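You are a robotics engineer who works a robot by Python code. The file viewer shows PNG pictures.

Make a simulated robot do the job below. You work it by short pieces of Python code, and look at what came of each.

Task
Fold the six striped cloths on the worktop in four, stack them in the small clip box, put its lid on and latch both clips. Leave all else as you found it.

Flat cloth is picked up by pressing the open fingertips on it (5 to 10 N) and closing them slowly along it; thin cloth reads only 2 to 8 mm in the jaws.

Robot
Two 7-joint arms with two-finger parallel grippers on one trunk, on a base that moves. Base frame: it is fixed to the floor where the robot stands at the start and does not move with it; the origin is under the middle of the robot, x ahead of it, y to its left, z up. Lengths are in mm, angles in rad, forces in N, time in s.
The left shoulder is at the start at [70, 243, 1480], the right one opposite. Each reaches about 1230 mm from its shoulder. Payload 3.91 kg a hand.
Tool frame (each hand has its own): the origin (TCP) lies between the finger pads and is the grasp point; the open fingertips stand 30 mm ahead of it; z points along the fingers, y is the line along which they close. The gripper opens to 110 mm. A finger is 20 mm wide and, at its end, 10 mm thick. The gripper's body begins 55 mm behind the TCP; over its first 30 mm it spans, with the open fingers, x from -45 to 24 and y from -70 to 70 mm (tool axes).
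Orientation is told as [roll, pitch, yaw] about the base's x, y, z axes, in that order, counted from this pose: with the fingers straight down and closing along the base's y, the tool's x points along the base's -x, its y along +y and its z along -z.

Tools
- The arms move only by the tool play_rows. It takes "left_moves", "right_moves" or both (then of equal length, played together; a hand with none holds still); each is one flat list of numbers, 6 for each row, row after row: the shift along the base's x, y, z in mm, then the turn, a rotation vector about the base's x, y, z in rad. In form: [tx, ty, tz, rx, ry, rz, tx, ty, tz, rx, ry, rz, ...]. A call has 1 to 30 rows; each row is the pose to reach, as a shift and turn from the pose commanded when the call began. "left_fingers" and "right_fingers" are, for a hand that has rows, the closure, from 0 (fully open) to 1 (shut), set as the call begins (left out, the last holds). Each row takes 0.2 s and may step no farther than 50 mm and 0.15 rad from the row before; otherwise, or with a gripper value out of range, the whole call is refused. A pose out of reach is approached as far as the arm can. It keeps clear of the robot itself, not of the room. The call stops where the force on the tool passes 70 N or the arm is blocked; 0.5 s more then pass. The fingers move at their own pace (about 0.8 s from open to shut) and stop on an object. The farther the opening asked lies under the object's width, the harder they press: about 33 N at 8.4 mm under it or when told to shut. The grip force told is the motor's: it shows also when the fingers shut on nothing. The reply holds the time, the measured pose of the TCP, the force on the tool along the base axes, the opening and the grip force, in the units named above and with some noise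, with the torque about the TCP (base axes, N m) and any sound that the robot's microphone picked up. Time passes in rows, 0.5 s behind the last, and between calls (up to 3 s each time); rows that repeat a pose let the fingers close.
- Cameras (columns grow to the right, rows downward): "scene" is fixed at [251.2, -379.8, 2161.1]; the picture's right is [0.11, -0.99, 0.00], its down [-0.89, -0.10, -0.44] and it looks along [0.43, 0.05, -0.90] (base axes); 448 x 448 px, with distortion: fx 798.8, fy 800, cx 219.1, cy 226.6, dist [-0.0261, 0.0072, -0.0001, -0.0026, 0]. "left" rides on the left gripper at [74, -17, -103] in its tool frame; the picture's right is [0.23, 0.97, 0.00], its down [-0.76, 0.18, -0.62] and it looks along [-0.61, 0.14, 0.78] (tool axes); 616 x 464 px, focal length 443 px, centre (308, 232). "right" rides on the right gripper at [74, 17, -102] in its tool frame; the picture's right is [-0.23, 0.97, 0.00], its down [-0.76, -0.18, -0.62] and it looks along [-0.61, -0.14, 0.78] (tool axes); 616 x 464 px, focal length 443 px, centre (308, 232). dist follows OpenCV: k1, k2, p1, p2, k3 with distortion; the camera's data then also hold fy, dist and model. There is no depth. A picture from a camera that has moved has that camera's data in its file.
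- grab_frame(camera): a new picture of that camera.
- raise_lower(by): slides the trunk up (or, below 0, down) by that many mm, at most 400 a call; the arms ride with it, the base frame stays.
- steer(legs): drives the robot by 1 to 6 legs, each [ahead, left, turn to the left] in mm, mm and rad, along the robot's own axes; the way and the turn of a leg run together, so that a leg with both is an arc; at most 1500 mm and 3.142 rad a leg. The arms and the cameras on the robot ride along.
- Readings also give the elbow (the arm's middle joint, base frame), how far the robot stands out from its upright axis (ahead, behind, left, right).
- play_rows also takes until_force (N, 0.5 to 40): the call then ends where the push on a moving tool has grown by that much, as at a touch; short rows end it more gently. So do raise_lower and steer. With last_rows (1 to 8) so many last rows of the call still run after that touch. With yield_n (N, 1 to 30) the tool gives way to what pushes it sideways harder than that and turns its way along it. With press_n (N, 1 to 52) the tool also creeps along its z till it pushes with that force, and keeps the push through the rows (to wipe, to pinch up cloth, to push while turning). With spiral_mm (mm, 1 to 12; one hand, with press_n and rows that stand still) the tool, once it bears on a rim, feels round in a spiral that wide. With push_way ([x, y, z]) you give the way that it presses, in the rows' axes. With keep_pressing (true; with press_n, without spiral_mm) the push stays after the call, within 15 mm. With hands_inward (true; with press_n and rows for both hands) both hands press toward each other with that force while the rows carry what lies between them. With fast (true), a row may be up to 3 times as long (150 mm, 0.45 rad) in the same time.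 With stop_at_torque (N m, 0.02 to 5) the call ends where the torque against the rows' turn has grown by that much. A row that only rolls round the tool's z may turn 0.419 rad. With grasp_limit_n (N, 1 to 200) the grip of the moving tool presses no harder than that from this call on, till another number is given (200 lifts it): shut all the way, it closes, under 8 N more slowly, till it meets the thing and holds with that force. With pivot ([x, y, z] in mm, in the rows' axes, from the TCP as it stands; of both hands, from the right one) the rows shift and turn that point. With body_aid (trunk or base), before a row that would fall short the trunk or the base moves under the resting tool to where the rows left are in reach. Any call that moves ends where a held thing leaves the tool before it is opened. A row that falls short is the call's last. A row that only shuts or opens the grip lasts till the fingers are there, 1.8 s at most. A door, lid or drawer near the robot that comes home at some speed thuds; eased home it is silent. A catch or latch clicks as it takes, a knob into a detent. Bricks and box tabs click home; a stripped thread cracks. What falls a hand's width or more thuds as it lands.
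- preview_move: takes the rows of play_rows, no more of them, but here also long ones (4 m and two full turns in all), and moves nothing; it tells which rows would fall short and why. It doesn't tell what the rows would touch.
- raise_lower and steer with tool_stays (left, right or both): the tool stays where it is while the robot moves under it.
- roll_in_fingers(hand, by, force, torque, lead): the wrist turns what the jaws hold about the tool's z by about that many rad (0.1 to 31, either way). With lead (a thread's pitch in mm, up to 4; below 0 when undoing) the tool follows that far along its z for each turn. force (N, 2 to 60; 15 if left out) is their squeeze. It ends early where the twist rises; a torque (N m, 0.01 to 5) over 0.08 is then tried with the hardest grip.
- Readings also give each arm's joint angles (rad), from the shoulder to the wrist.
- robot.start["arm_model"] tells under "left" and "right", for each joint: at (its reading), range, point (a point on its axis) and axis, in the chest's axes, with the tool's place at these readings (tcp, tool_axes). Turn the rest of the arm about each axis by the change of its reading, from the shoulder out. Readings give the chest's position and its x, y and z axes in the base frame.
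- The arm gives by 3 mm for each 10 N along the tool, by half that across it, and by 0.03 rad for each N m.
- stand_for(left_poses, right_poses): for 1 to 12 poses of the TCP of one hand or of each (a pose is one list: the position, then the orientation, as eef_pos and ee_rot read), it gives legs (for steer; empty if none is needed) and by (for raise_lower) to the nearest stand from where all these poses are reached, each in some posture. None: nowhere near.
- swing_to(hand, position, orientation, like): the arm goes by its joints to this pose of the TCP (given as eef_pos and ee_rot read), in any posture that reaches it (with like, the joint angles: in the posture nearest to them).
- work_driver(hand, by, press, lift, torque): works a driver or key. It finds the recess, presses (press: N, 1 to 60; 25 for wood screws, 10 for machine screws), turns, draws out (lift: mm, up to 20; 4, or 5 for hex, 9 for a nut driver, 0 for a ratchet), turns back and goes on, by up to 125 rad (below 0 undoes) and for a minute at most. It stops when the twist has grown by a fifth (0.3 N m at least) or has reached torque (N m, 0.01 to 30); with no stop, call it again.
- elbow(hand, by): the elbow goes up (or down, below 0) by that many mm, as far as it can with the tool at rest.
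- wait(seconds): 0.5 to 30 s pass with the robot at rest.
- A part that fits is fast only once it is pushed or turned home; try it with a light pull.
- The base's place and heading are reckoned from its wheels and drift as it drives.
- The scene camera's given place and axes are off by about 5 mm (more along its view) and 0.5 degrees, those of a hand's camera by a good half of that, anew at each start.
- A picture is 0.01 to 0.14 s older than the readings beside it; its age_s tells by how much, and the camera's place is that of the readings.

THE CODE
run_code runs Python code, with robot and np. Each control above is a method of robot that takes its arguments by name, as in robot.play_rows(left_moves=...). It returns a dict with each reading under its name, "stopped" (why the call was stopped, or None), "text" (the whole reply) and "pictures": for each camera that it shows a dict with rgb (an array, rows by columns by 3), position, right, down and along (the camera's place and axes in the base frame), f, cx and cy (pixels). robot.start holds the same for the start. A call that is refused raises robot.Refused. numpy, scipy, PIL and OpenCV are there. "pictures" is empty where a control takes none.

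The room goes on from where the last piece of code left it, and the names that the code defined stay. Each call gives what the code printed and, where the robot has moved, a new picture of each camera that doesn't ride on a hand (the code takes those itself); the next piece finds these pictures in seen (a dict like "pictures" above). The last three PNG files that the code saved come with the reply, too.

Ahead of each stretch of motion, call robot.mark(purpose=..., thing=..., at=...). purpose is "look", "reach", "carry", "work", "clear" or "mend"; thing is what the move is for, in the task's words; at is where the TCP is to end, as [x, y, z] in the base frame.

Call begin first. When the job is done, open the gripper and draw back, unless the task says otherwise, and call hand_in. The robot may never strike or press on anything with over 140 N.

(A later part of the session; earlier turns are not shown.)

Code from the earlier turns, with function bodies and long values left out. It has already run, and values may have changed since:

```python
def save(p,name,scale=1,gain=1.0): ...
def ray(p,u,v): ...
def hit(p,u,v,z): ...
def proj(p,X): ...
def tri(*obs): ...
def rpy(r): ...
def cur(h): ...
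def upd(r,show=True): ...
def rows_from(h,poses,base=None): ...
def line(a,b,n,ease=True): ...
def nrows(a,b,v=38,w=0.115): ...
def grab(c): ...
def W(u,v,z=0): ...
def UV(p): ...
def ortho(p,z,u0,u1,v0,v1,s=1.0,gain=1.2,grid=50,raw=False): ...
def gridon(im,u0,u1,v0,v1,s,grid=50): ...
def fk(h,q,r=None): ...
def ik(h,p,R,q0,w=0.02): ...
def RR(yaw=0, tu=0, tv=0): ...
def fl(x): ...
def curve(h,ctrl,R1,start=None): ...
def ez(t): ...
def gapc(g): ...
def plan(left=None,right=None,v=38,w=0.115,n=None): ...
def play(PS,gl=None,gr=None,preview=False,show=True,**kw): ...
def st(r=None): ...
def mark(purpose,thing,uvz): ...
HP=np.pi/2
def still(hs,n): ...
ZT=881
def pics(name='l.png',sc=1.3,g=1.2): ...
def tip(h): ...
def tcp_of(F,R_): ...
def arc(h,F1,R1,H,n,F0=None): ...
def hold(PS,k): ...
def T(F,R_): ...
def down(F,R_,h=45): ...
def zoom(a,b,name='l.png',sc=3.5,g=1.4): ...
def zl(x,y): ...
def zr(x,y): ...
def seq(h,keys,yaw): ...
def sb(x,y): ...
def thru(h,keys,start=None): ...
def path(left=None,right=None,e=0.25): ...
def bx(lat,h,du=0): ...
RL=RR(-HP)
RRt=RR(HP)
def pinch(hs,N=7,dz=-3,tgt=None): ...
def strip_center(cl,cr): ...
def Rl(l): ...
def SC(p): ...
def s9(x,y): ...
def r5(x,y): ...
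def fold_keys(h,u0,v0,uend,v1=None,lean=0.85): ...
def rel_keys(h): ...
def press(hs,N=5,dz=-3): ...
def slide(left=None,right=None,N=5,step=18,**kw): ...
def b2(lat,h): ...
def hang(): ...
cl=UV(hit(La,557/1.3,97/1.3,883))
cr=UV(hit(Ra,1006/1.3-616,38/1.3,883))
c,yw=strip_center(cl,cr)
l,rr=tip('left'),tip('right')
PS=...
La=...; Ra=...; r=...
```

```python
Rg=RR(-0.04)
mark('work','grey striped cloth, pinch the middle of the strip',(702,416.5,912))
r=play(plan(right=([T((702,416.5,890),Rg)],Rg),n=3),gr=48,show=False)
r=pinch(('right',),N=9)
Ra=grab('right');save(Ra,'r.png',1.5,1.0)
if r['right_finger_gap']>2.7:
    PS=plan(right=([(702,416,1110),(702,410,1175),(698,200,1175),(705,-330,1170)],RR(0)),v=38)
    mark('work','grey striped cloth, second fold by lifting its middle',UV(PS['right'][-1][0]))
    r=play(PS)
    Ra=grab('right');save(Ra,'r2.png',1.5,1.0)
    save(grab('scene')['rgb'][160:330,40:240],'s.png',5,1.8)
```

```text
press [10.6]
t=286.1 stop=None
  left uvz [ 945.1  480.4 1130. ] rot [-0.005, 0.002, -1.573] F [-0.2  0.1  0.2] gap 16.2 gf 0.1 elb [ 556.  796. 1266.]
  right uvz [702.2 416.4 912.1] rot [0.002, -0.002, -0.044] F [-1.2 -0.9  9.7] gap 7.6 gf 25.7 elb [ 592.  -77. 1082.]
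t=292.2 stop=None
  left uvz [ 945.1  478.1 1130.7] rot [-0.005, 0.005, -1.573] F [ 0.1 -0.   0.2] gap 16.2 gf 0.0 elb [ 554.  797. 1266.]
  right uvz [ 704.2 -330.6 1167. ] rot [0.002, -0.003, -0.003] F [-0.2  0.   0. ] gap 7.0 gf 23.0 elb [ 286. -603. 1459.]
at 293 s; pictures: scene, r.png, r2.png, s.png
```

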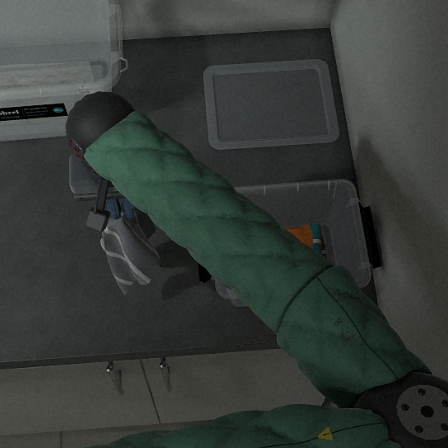

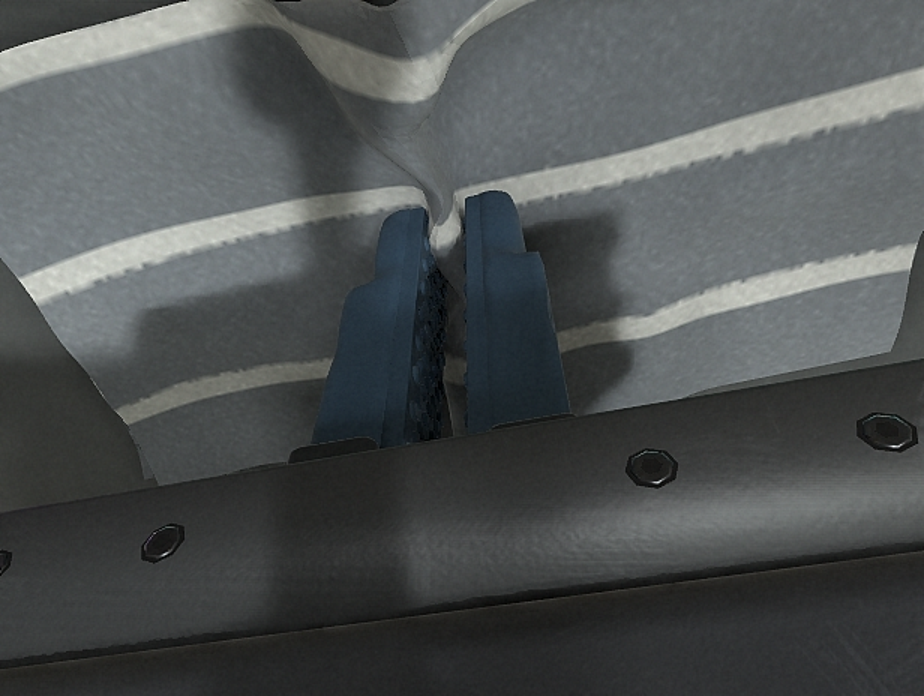

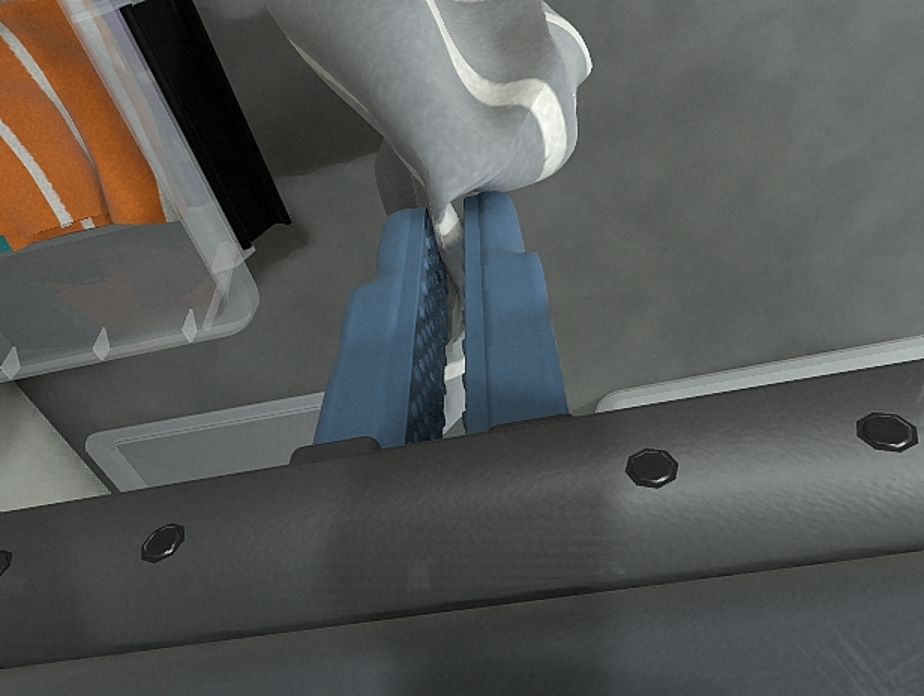

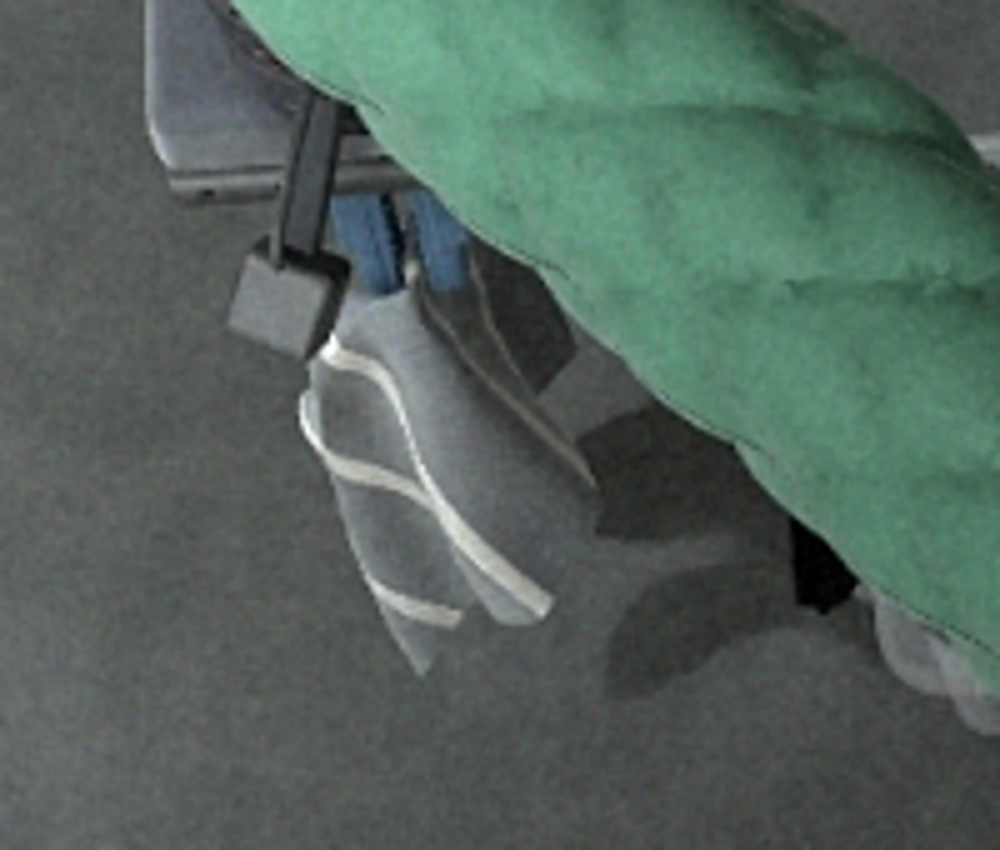

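```python
keys=[((660,-200,1118),RR(0),30),((690,-150,1070),RR(0,tu=-.1),26),((765,-150,1012),RR(0,tu=-.3),26),((840,-150,950),RR(0,tu=-.45),24),((890,-150,912),RR(0,tu=-.5),20)]
PS=path(right=keys)
if 'every row' in play(PS,preview=True):
    mark('mend','grey striped cloth, lay it out again',UV(PS['right'][-1][0]))
    r=play(PS)
    Ra=grab('right');save(Ra,'r.png',1.5,1.0)
    save(grab('scene')['rgb'][130:350,0:200],'s.png',4,1.8)
```

```text
every row is in reach
t=299.6 stop=None
  left uvz [ 945.4  479.1 1130.2] rot [-0.005, 0.003, -1.571] F [-0.1  0.   0.1] gap 16.2 gf 0.0 elb [ 554.  798. 1266.]
  right uvz [ 876.4 -149.8  938.4] rot [-0.0, -0.496, 0.002] F [ 0.  -0.9  0.5] gap 7.0 gf 23.2 elb [ 463. -505. 1272.]
at 300 s; pictures: scene, r.png, s.png
```

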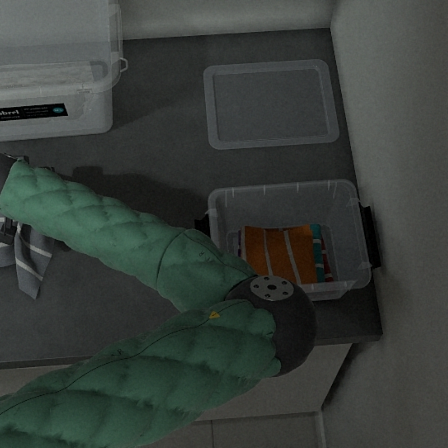

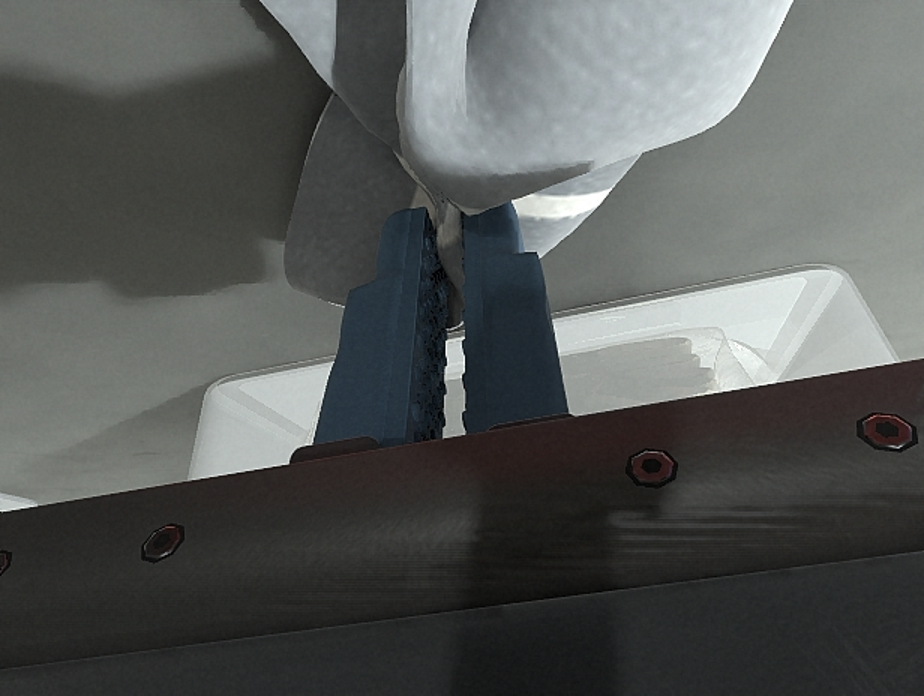

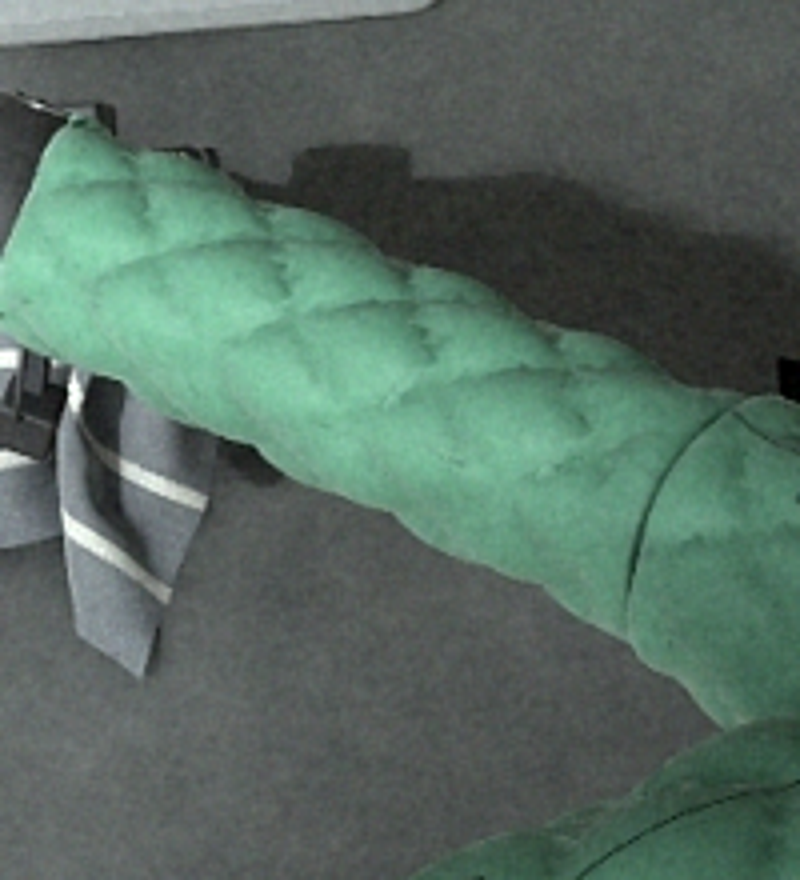

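```python
PS=hold(plan(left=([(850,250,1140),(785,20,1130)],RL),right=([(850,-150,1060),(785,-310,1130)],RRt)),2)
mark('mend','grey striped cloth, find its corners',(785,-310,1130))
r=play(PS,gl=100,gr=100)
La,Ra=pics()
save(np.hstack([ortho(La,ZT,620,980,-320,10,2.3,1.4,grid=20),ortho(Ra,ZT,620,980,-320,10,2.3,1.0,grid=20)]),'a.png')
```

```text
t=305.1 stop=None
  left uvz [ 784.4   21.2 1130.4] rot [0.002, -0.002, -1.573] F [-0.1  0.   0.1] gap 99.8 gf 0.0 elb [ 703.  515. 1236.]
  right uvz [ 784.6 -311.5 1129.1] rot [0.004, -0.009, 1.573] F [0.  0.  0.2] gap 100.2 gf 0.1 elb [ 371. -584. 1432.]
at 305 s; pictures: scene, l.png, a.png
```

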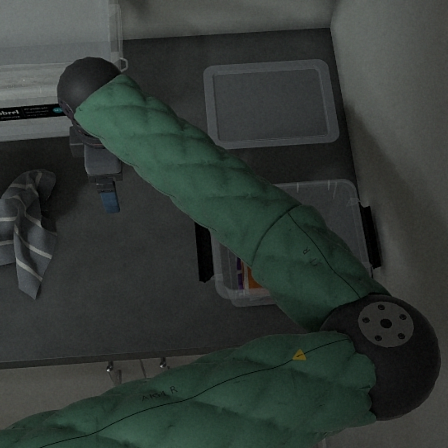

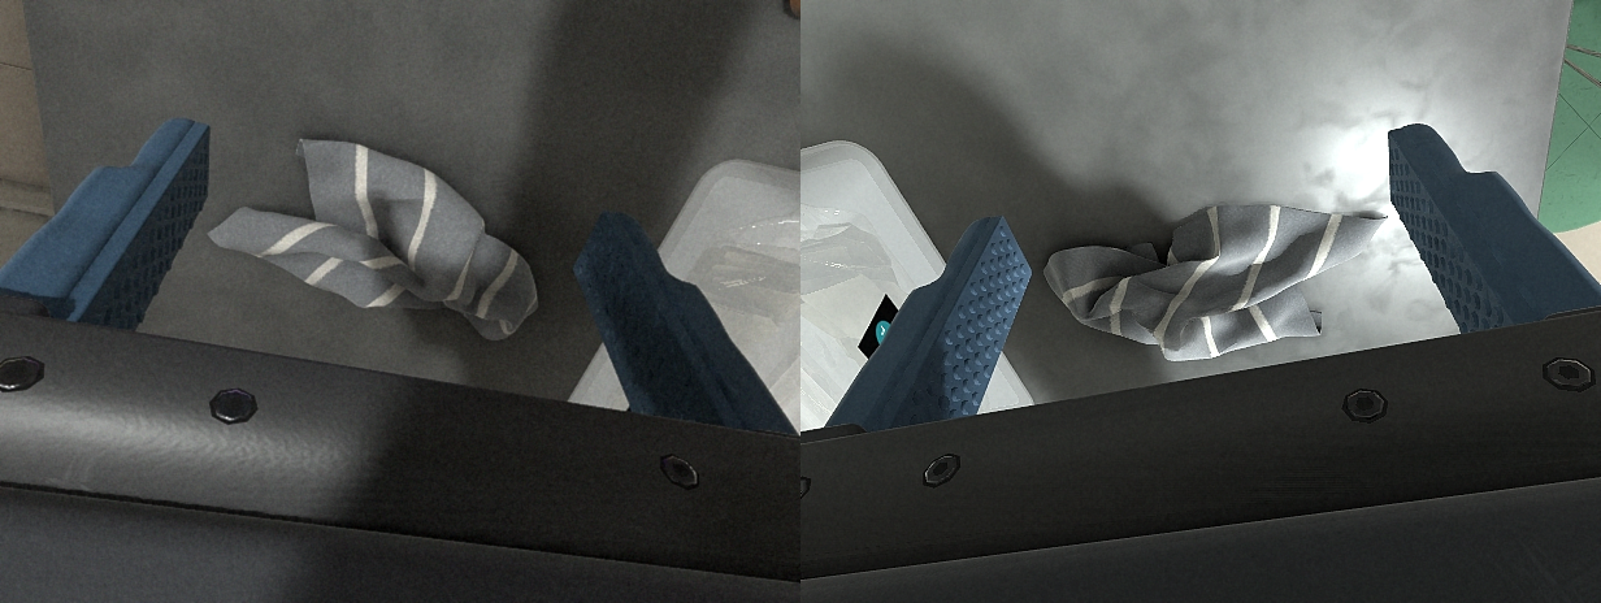

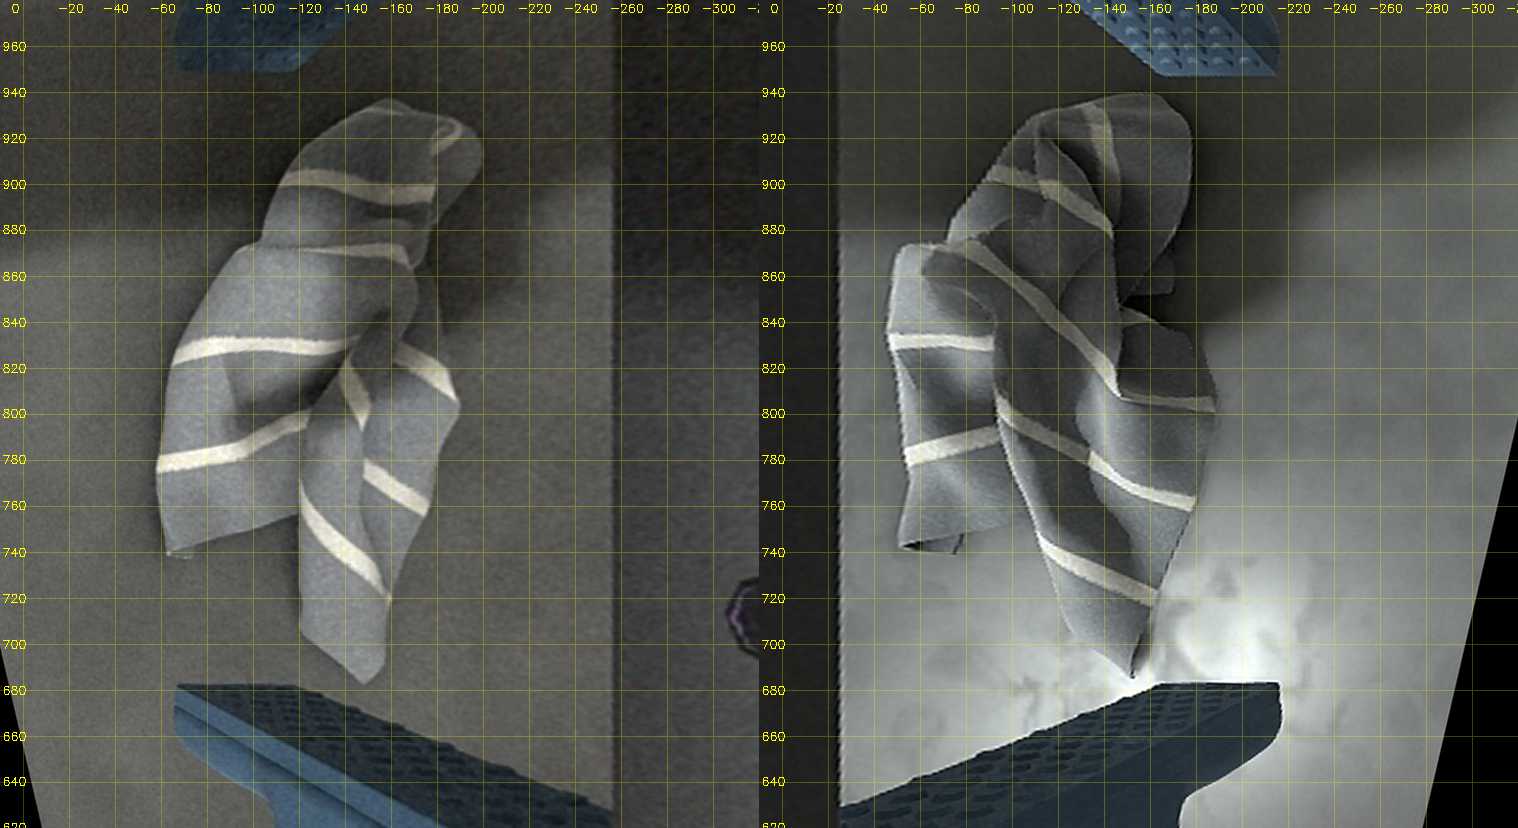

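```python
Lg4,Rg4=La,Ra
save(Ra['rgb'][140:290,170:470],'r.png',5,1.5)
save(La['rgb'][90:275,145:430],'l.png',5,1.7)
Sx=grab('scene');save(Sx['rgb'][160:310,0:80],'s.png',7,2.5)
```

```text
at 305 s; pictures: r.png, l.png, s.png
```

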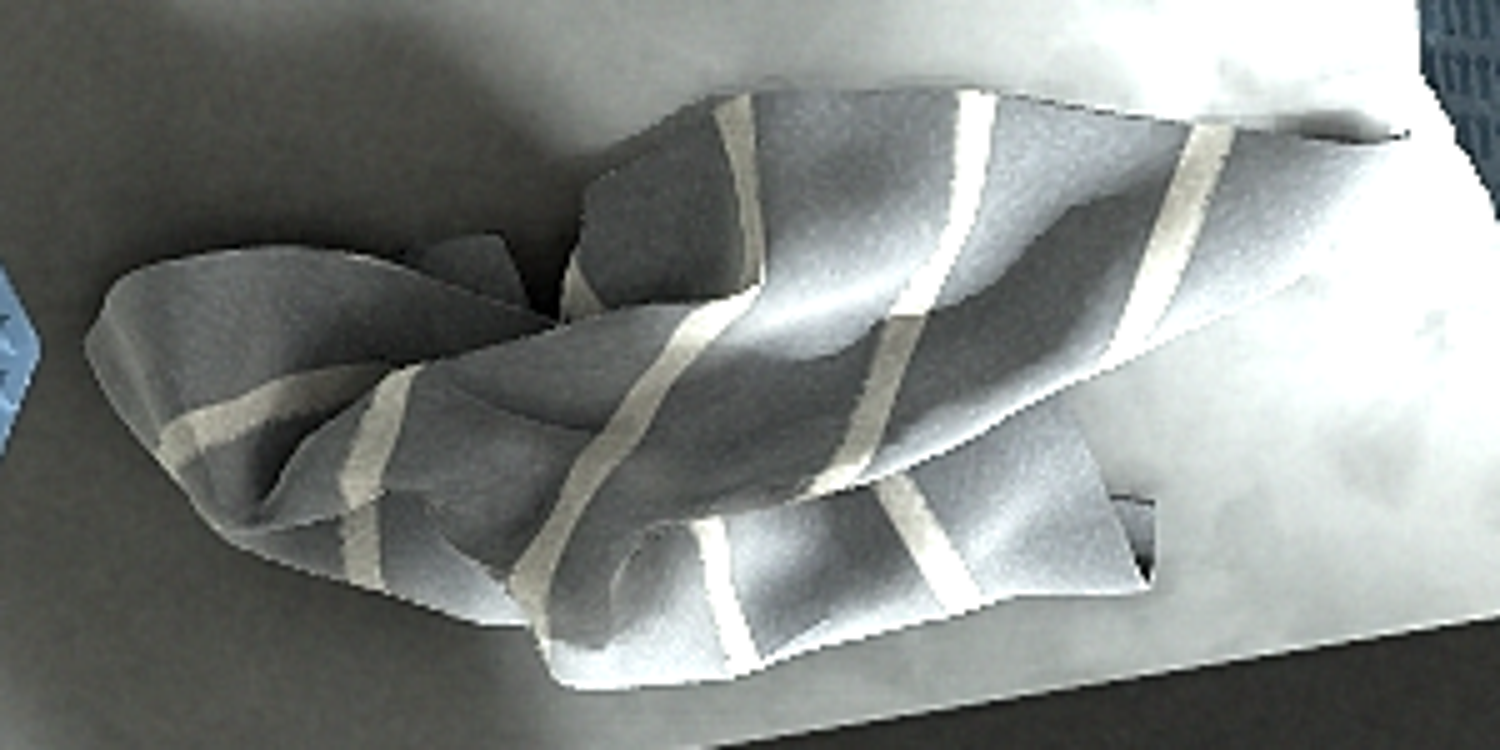

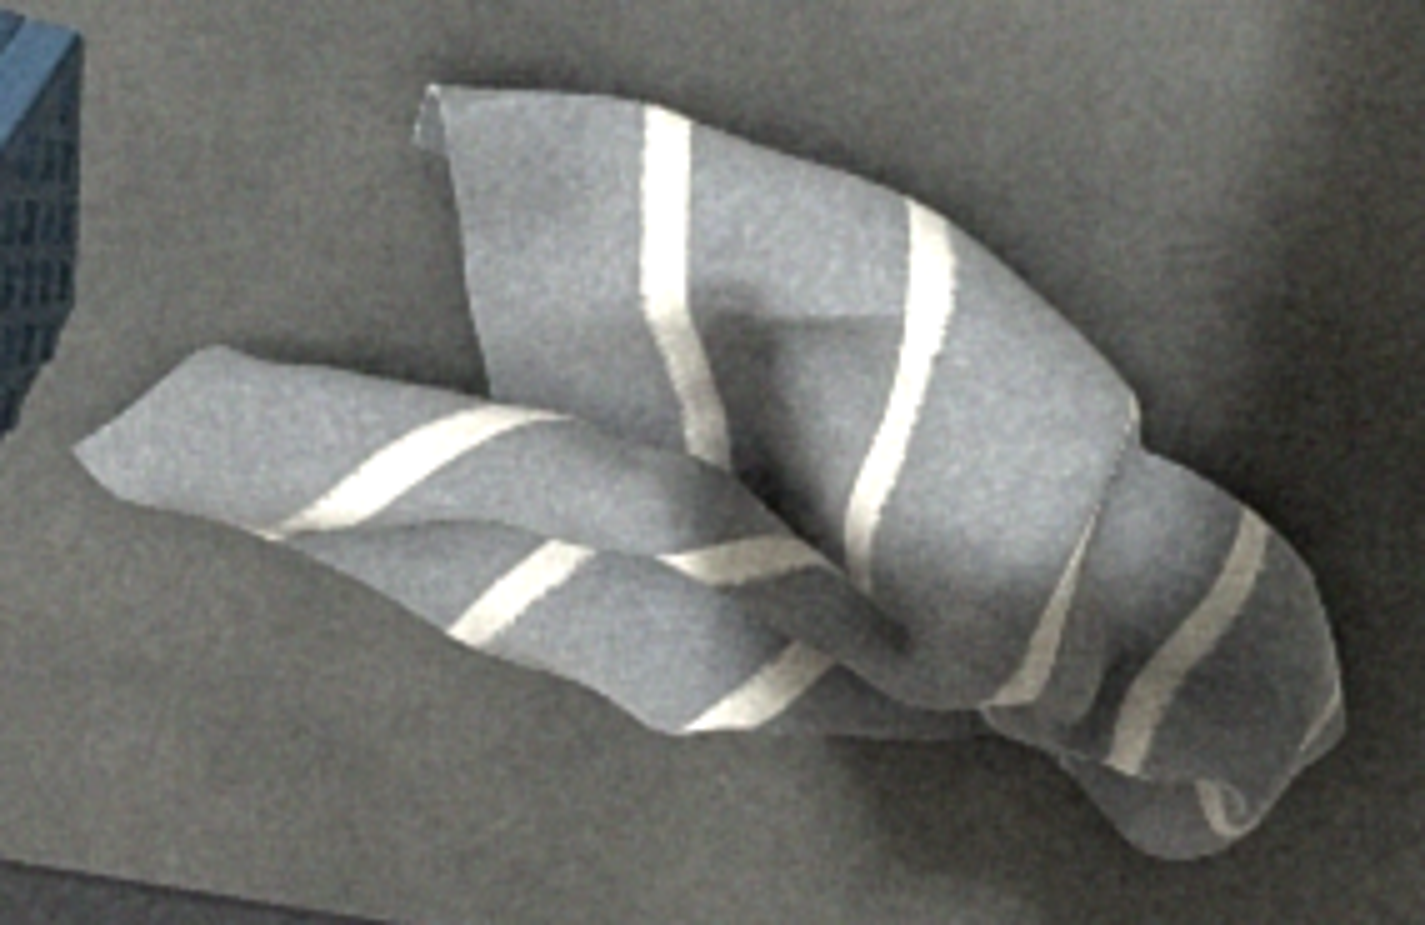

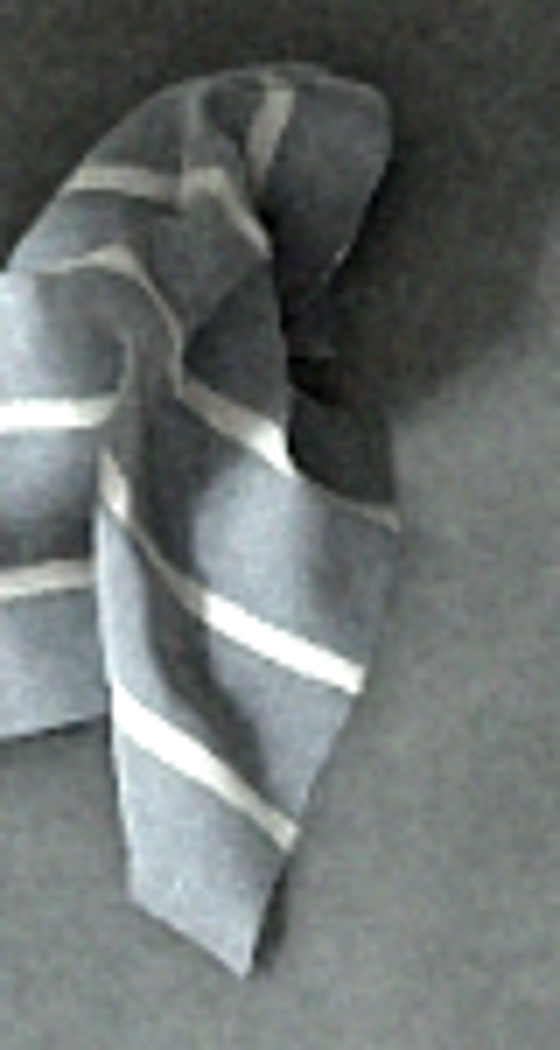

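```python
Rn=RR(HP-0.45)
PS=plan(left=([(735,20,1060)],RR(-0.7)),right=down((690,-149,889),Rn,90))
mark('mend','grey striped cloth, near right corner',UV(PS['right'][-1][0]))
r=play(PS,gl=0,gr=0,show=False)
r=press(('right',))
r=slide(right=[(672,-190,RR(HP-0.3)),(658,-235,RR(HP-0.15))],step=16)
R0_=RR(0)
PS=plan(left=([T((722,-70,930),R0_)],R0_))
r=play(PS)
La,Ra=pics(g=1.3)
save(ortho(La,ZT,690,830,-150,10,6,1.5,grid=10),'a.png')
```

```text
t=308.9 stop=None
  left uvz [ 735.7   20.1 1059.4] rot [-0.002, 0.005, -0.696] F [ 0.1 -0.2  0. ] gap 0.0 gf 25.8 elb [ 662.  513. 1168.]
  right uvz [ 690.4 -148.5  911.7] rot [-0.0, 0.003, 1.121] F [-0.5 -0.4  4.8] gap 0.4 gf 0.0 elb [ 446. -532. 1318.]
t=310.6 stop=None
  left uvz [ 734.8   20.3 1060. ] rot [-0.0, 0.005, -0.696] F [ 0.2 -0.2  0.2] gap 0.0 gf 25.7 elb [ 662.  513. 1168.]
  right uvz [ 657.5 -234.5  911.6] rot [0.0, 0.0, 1.422] F [0.1 0.9 4.7] gap 0.4 gf 0.1 elb [ 383. -569. 1361.]
t=312.4 stop=None
  left uvz [722.1 -70.  959.2] rot [0.0, 0.0, -0.002] F [-0.  -0.2  0.1] gap 0.0 gf 26.2 elb [ 606.  420. 1092.]
  right uvz [ 657.5 -234.8  911.6] rot [0.0, 0.002, 1.421] F [-0.2  0.7  5. ] gap 0.4 gf 0.0 elb [ 384. -569. 1361.]
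at 312 s; pictures: scene, l.png, a.png
```

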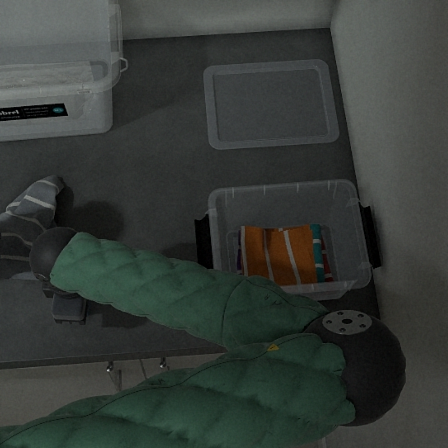

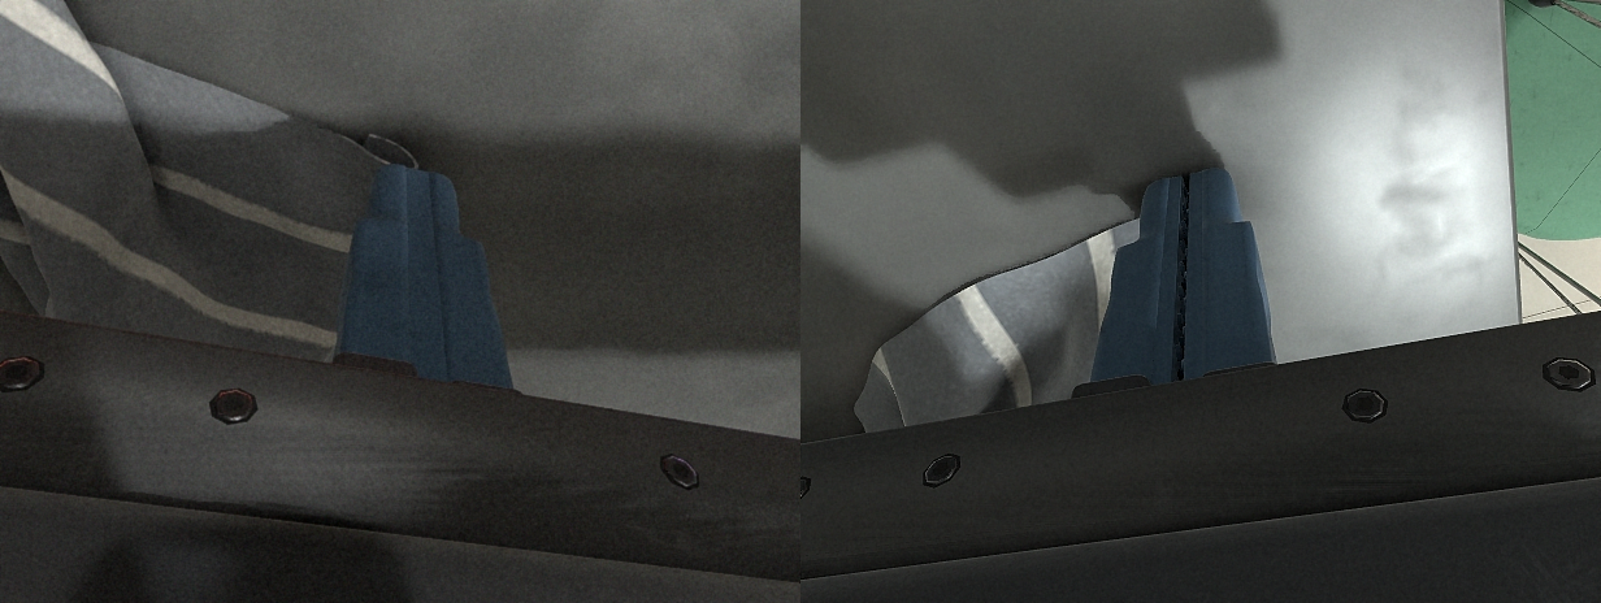

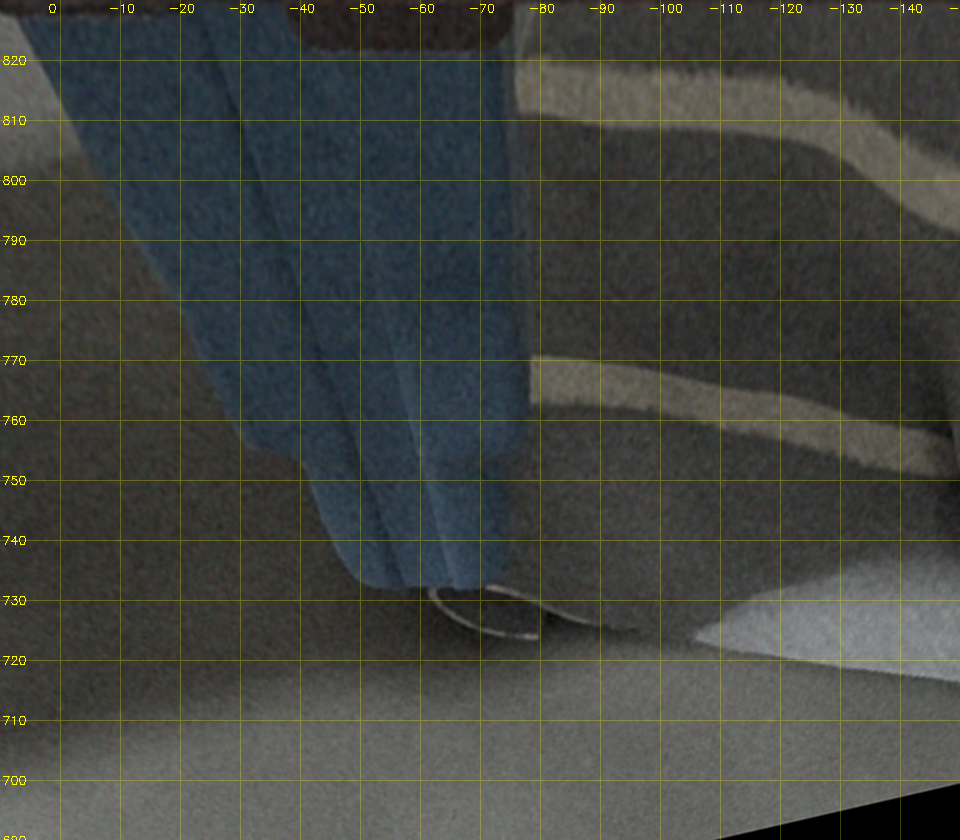

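```python
r=slide(right=[(655,-285,RR(HP-0.15)),(655,-328,RR(HP-0.15))],step=14)
La,Ra=pics(g=1.3)
save(grab('scene')['rgb'][150:350,0:200],'s.png',4,2.2)
```

```text
t=314.3 stop=None
  left uvz [722.3 -69.8 959.7] rot [-0.0, -0.002, -0.003] F [-0.  -0.2  0.1] gap 0.0 gf 25.9 elb [ 606.  421. 1092.]
  right uvz [ 655.4 -327.6  911.6] rot [0.0, 0.002, 1.421] F [0.  1.1 5. ] gap 0.4 gf 0.2 elb [ 336. -588. 1395.]
at 314 s; pictures: scene, l.png, s.png
```

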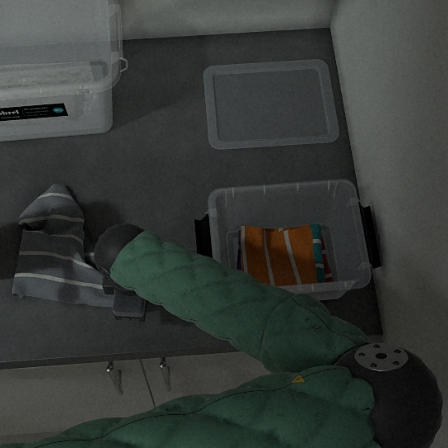

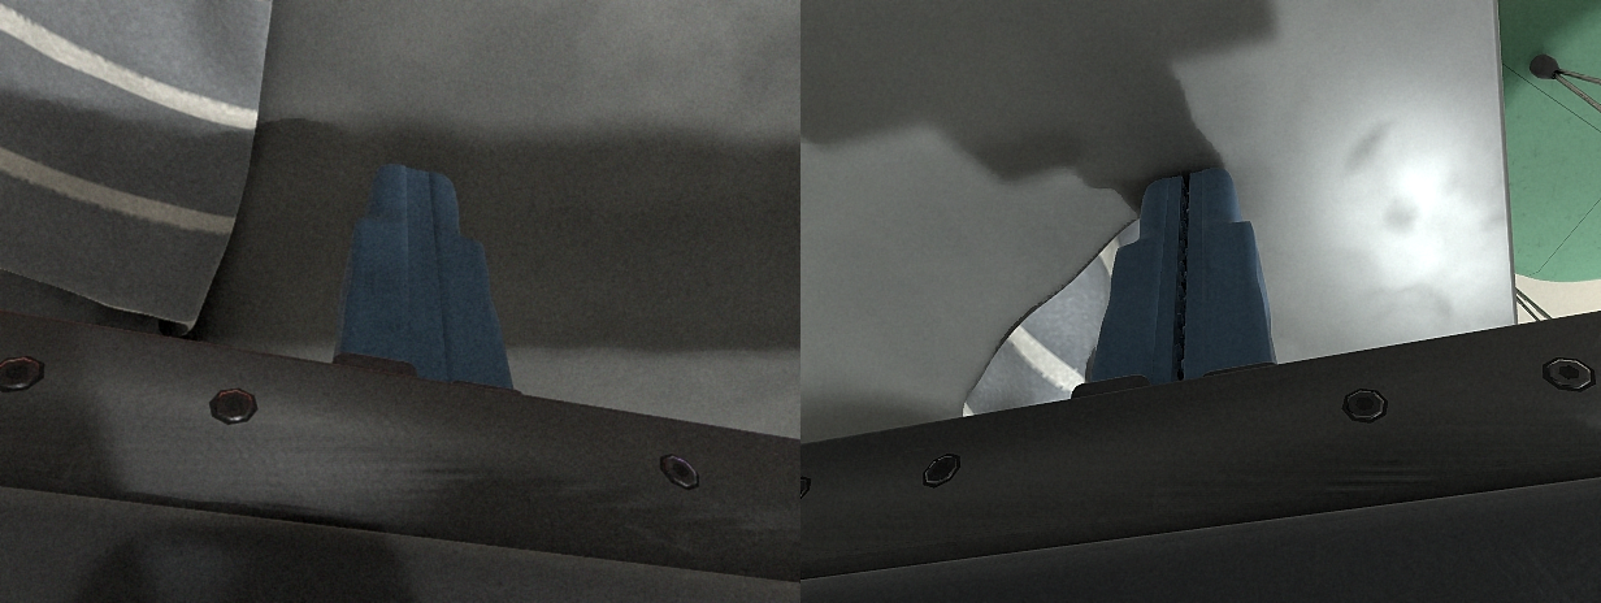

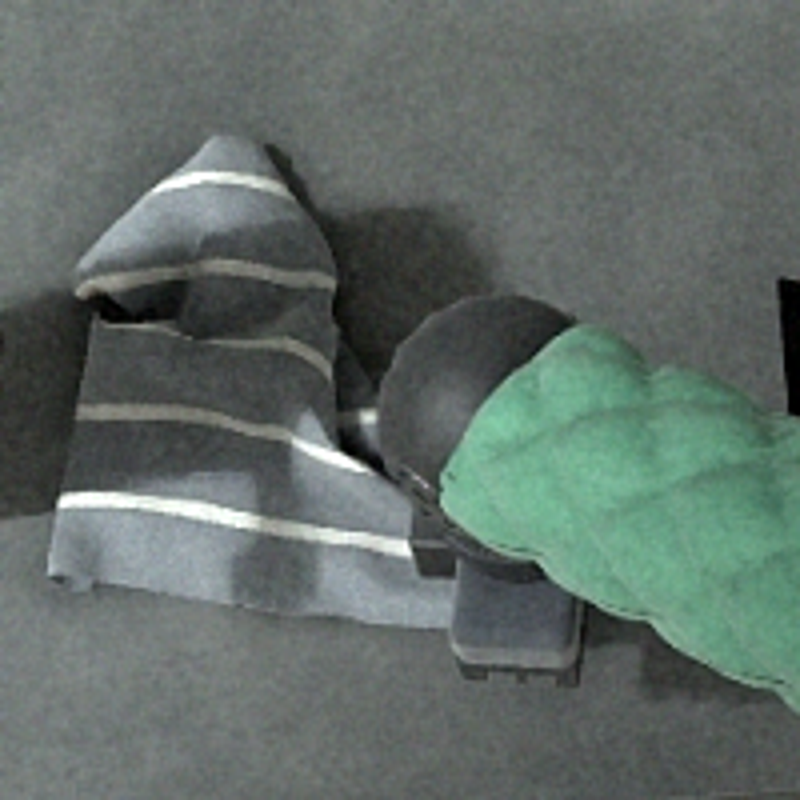

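```python
Sc=SC(grab('scene'))
for q,z in(((50,578),892),((92,588),882),((230,603),883),((445,627),883)): print(UV(hit(Sc,q[0]/4,150+q[1]/4,z)))
Rl2=RR(-HP-0.12);Rr2=RR(HP+0.2)
PS=plan(left=([(715,-100,1010),T((700,-150,950),Rl2)],Rl2),right=([(655,-328,960),T((672,-318,950),Rr2)],Rr2))
mark('mend','grey striped cloth, near corners',UV(PS['right'][-1][0]))
r=play(PS,gl=34)
r=play(still(('right',),1),gr=34,show=False)
La,Ra=pics(g=1.3)
save(np.hstack([ortho(La,ZT,630,810,-240,-70,4,1.5,grid=10),ortho(Ra,ZT,630,810,-370,-200,4,1.1,grid=10)]),'a.png')
```

```text
[ 686.6 -115.8  892. ]
[ 684.8 -131.4  882. ]
[ 673.1 -190.4  883. ]
[ 655.5 -281.5  883. ]
t=318.0 stop=None
  left uvz [ 700.2 -150.4  979.9] rot [-0.004, 0.003, -1.686] F [0.1 0.1 0.1] gap 34.0 gf 0.0 elb [ 688.  355. 1201.]
  right uvz [ 671.6 -318.9  978.2] rot [-0.004, -0.005, 1.771] F [-0.3 -0.   0.4] gap 0.4 gf 0.1 elb [ 324. -594. 1416.]
at 319 s; pictures: scene, l.png, a.png
```

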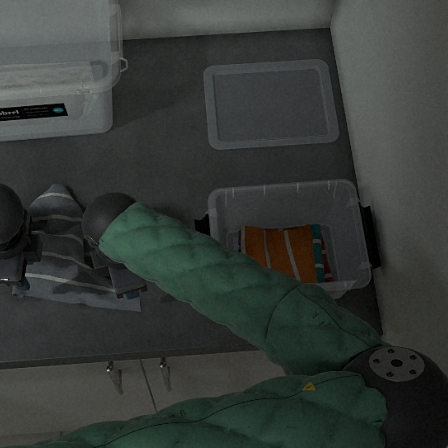

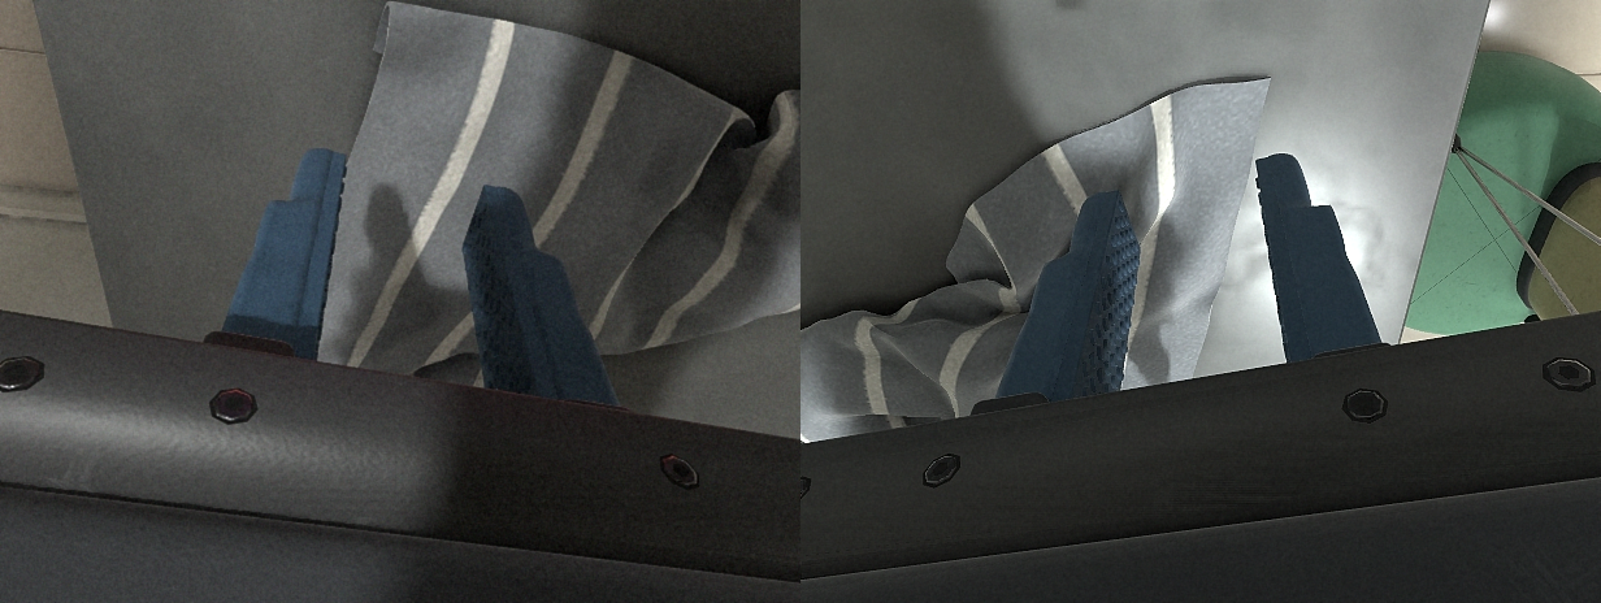

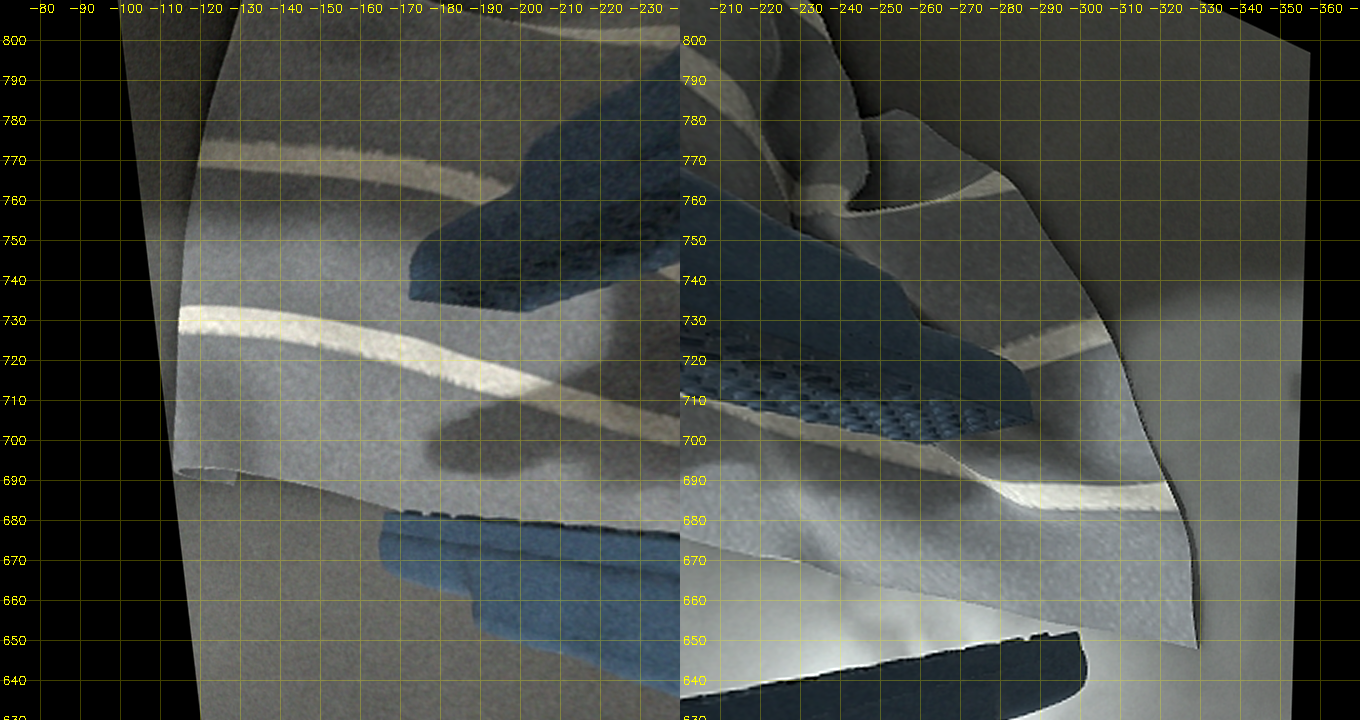

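```python
Rl2=RR(-HP-0.15,tv=0.06);Rr2=RR(HP+0.15,tv=-0.06)
PS=plan(left=down((714,-160,890),Rl2,20),right=down((678,-308,889),Rr2,20),n=4)
r=play(PS,show=False)
mark('mend','grey striped cloth, pinch the near edge',(678,-308,911))
r=pinch(('left','right'),N=7)
La,Ra=grab('left'),grab('right');zoom(La,Ra,'r.png',g=1.4)
if 1.4<min(r['left_finger_gap'],r['right_finger_gap']) and max(r['left_finger_gap'],r['right_finger_gap'])<3:
    d=np.linalg.norm(tip('left')-tip('right'))-1;print(d)
    Rl3=RR(-HP,tv=0.0);Rr3=RR(HP,tv=-0.1)
    PS=path(left=[((722,-152,955),Rl2,25),((790,-95,1070),Rl3,34),((880,-25,1135),Rl3,30)],right=[((695,-301,955),Rr2,25),((780,-95-d,1070),Rr3,34),((880,-25-d,1135),Rr3,30)])
    if 'every row' in play(PS,preview=True):
        mark('mend','grey striped cloth, let it hang out',UV(PS['right'][-1][0]))
        play(PS);La,Ra=pics()
        save(grab('scene')['rgb'][60:300,0:200],'s.png',4,2.2)
```

```text
press [9.1, 8.9]
t=323.6 stop=None
  left uvz [ 714.2 -158.9  911.8] rot [0.007, -0.059, -1.724] F [-0.7  0.2  7.1] gap 2.2 gf 33.3 elb [ 669.  353. 1172.]
  right uvz [ 678.1 -308.6  912.1] rot [-0.012, -0.049, 1.721] F [-0.7 -1.3  7.4] gap 2.2 gf 33.3 elb [ 351. -582. 1384.]
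149.76212877844733
every row is in reach
t=326.7 stop=None
  left uvz [ 880.1  -24.5 1162.1] rot [0.004, -0.004, -1.574] F [ 0.1 -0.1  0.4] gap 2.0 gf 32.9 elb [ 740.  462. 1302.]
  right uvz [ 880.  -177.4 1162.3] rot [0.0, -0.105, 1.574] F [0.  0.2 0.3] gap 2.2 gf 33.0 elb [ 495. -528. 1394.]
at 327 s; pictures: scene, r.png, l.png, s.png
```

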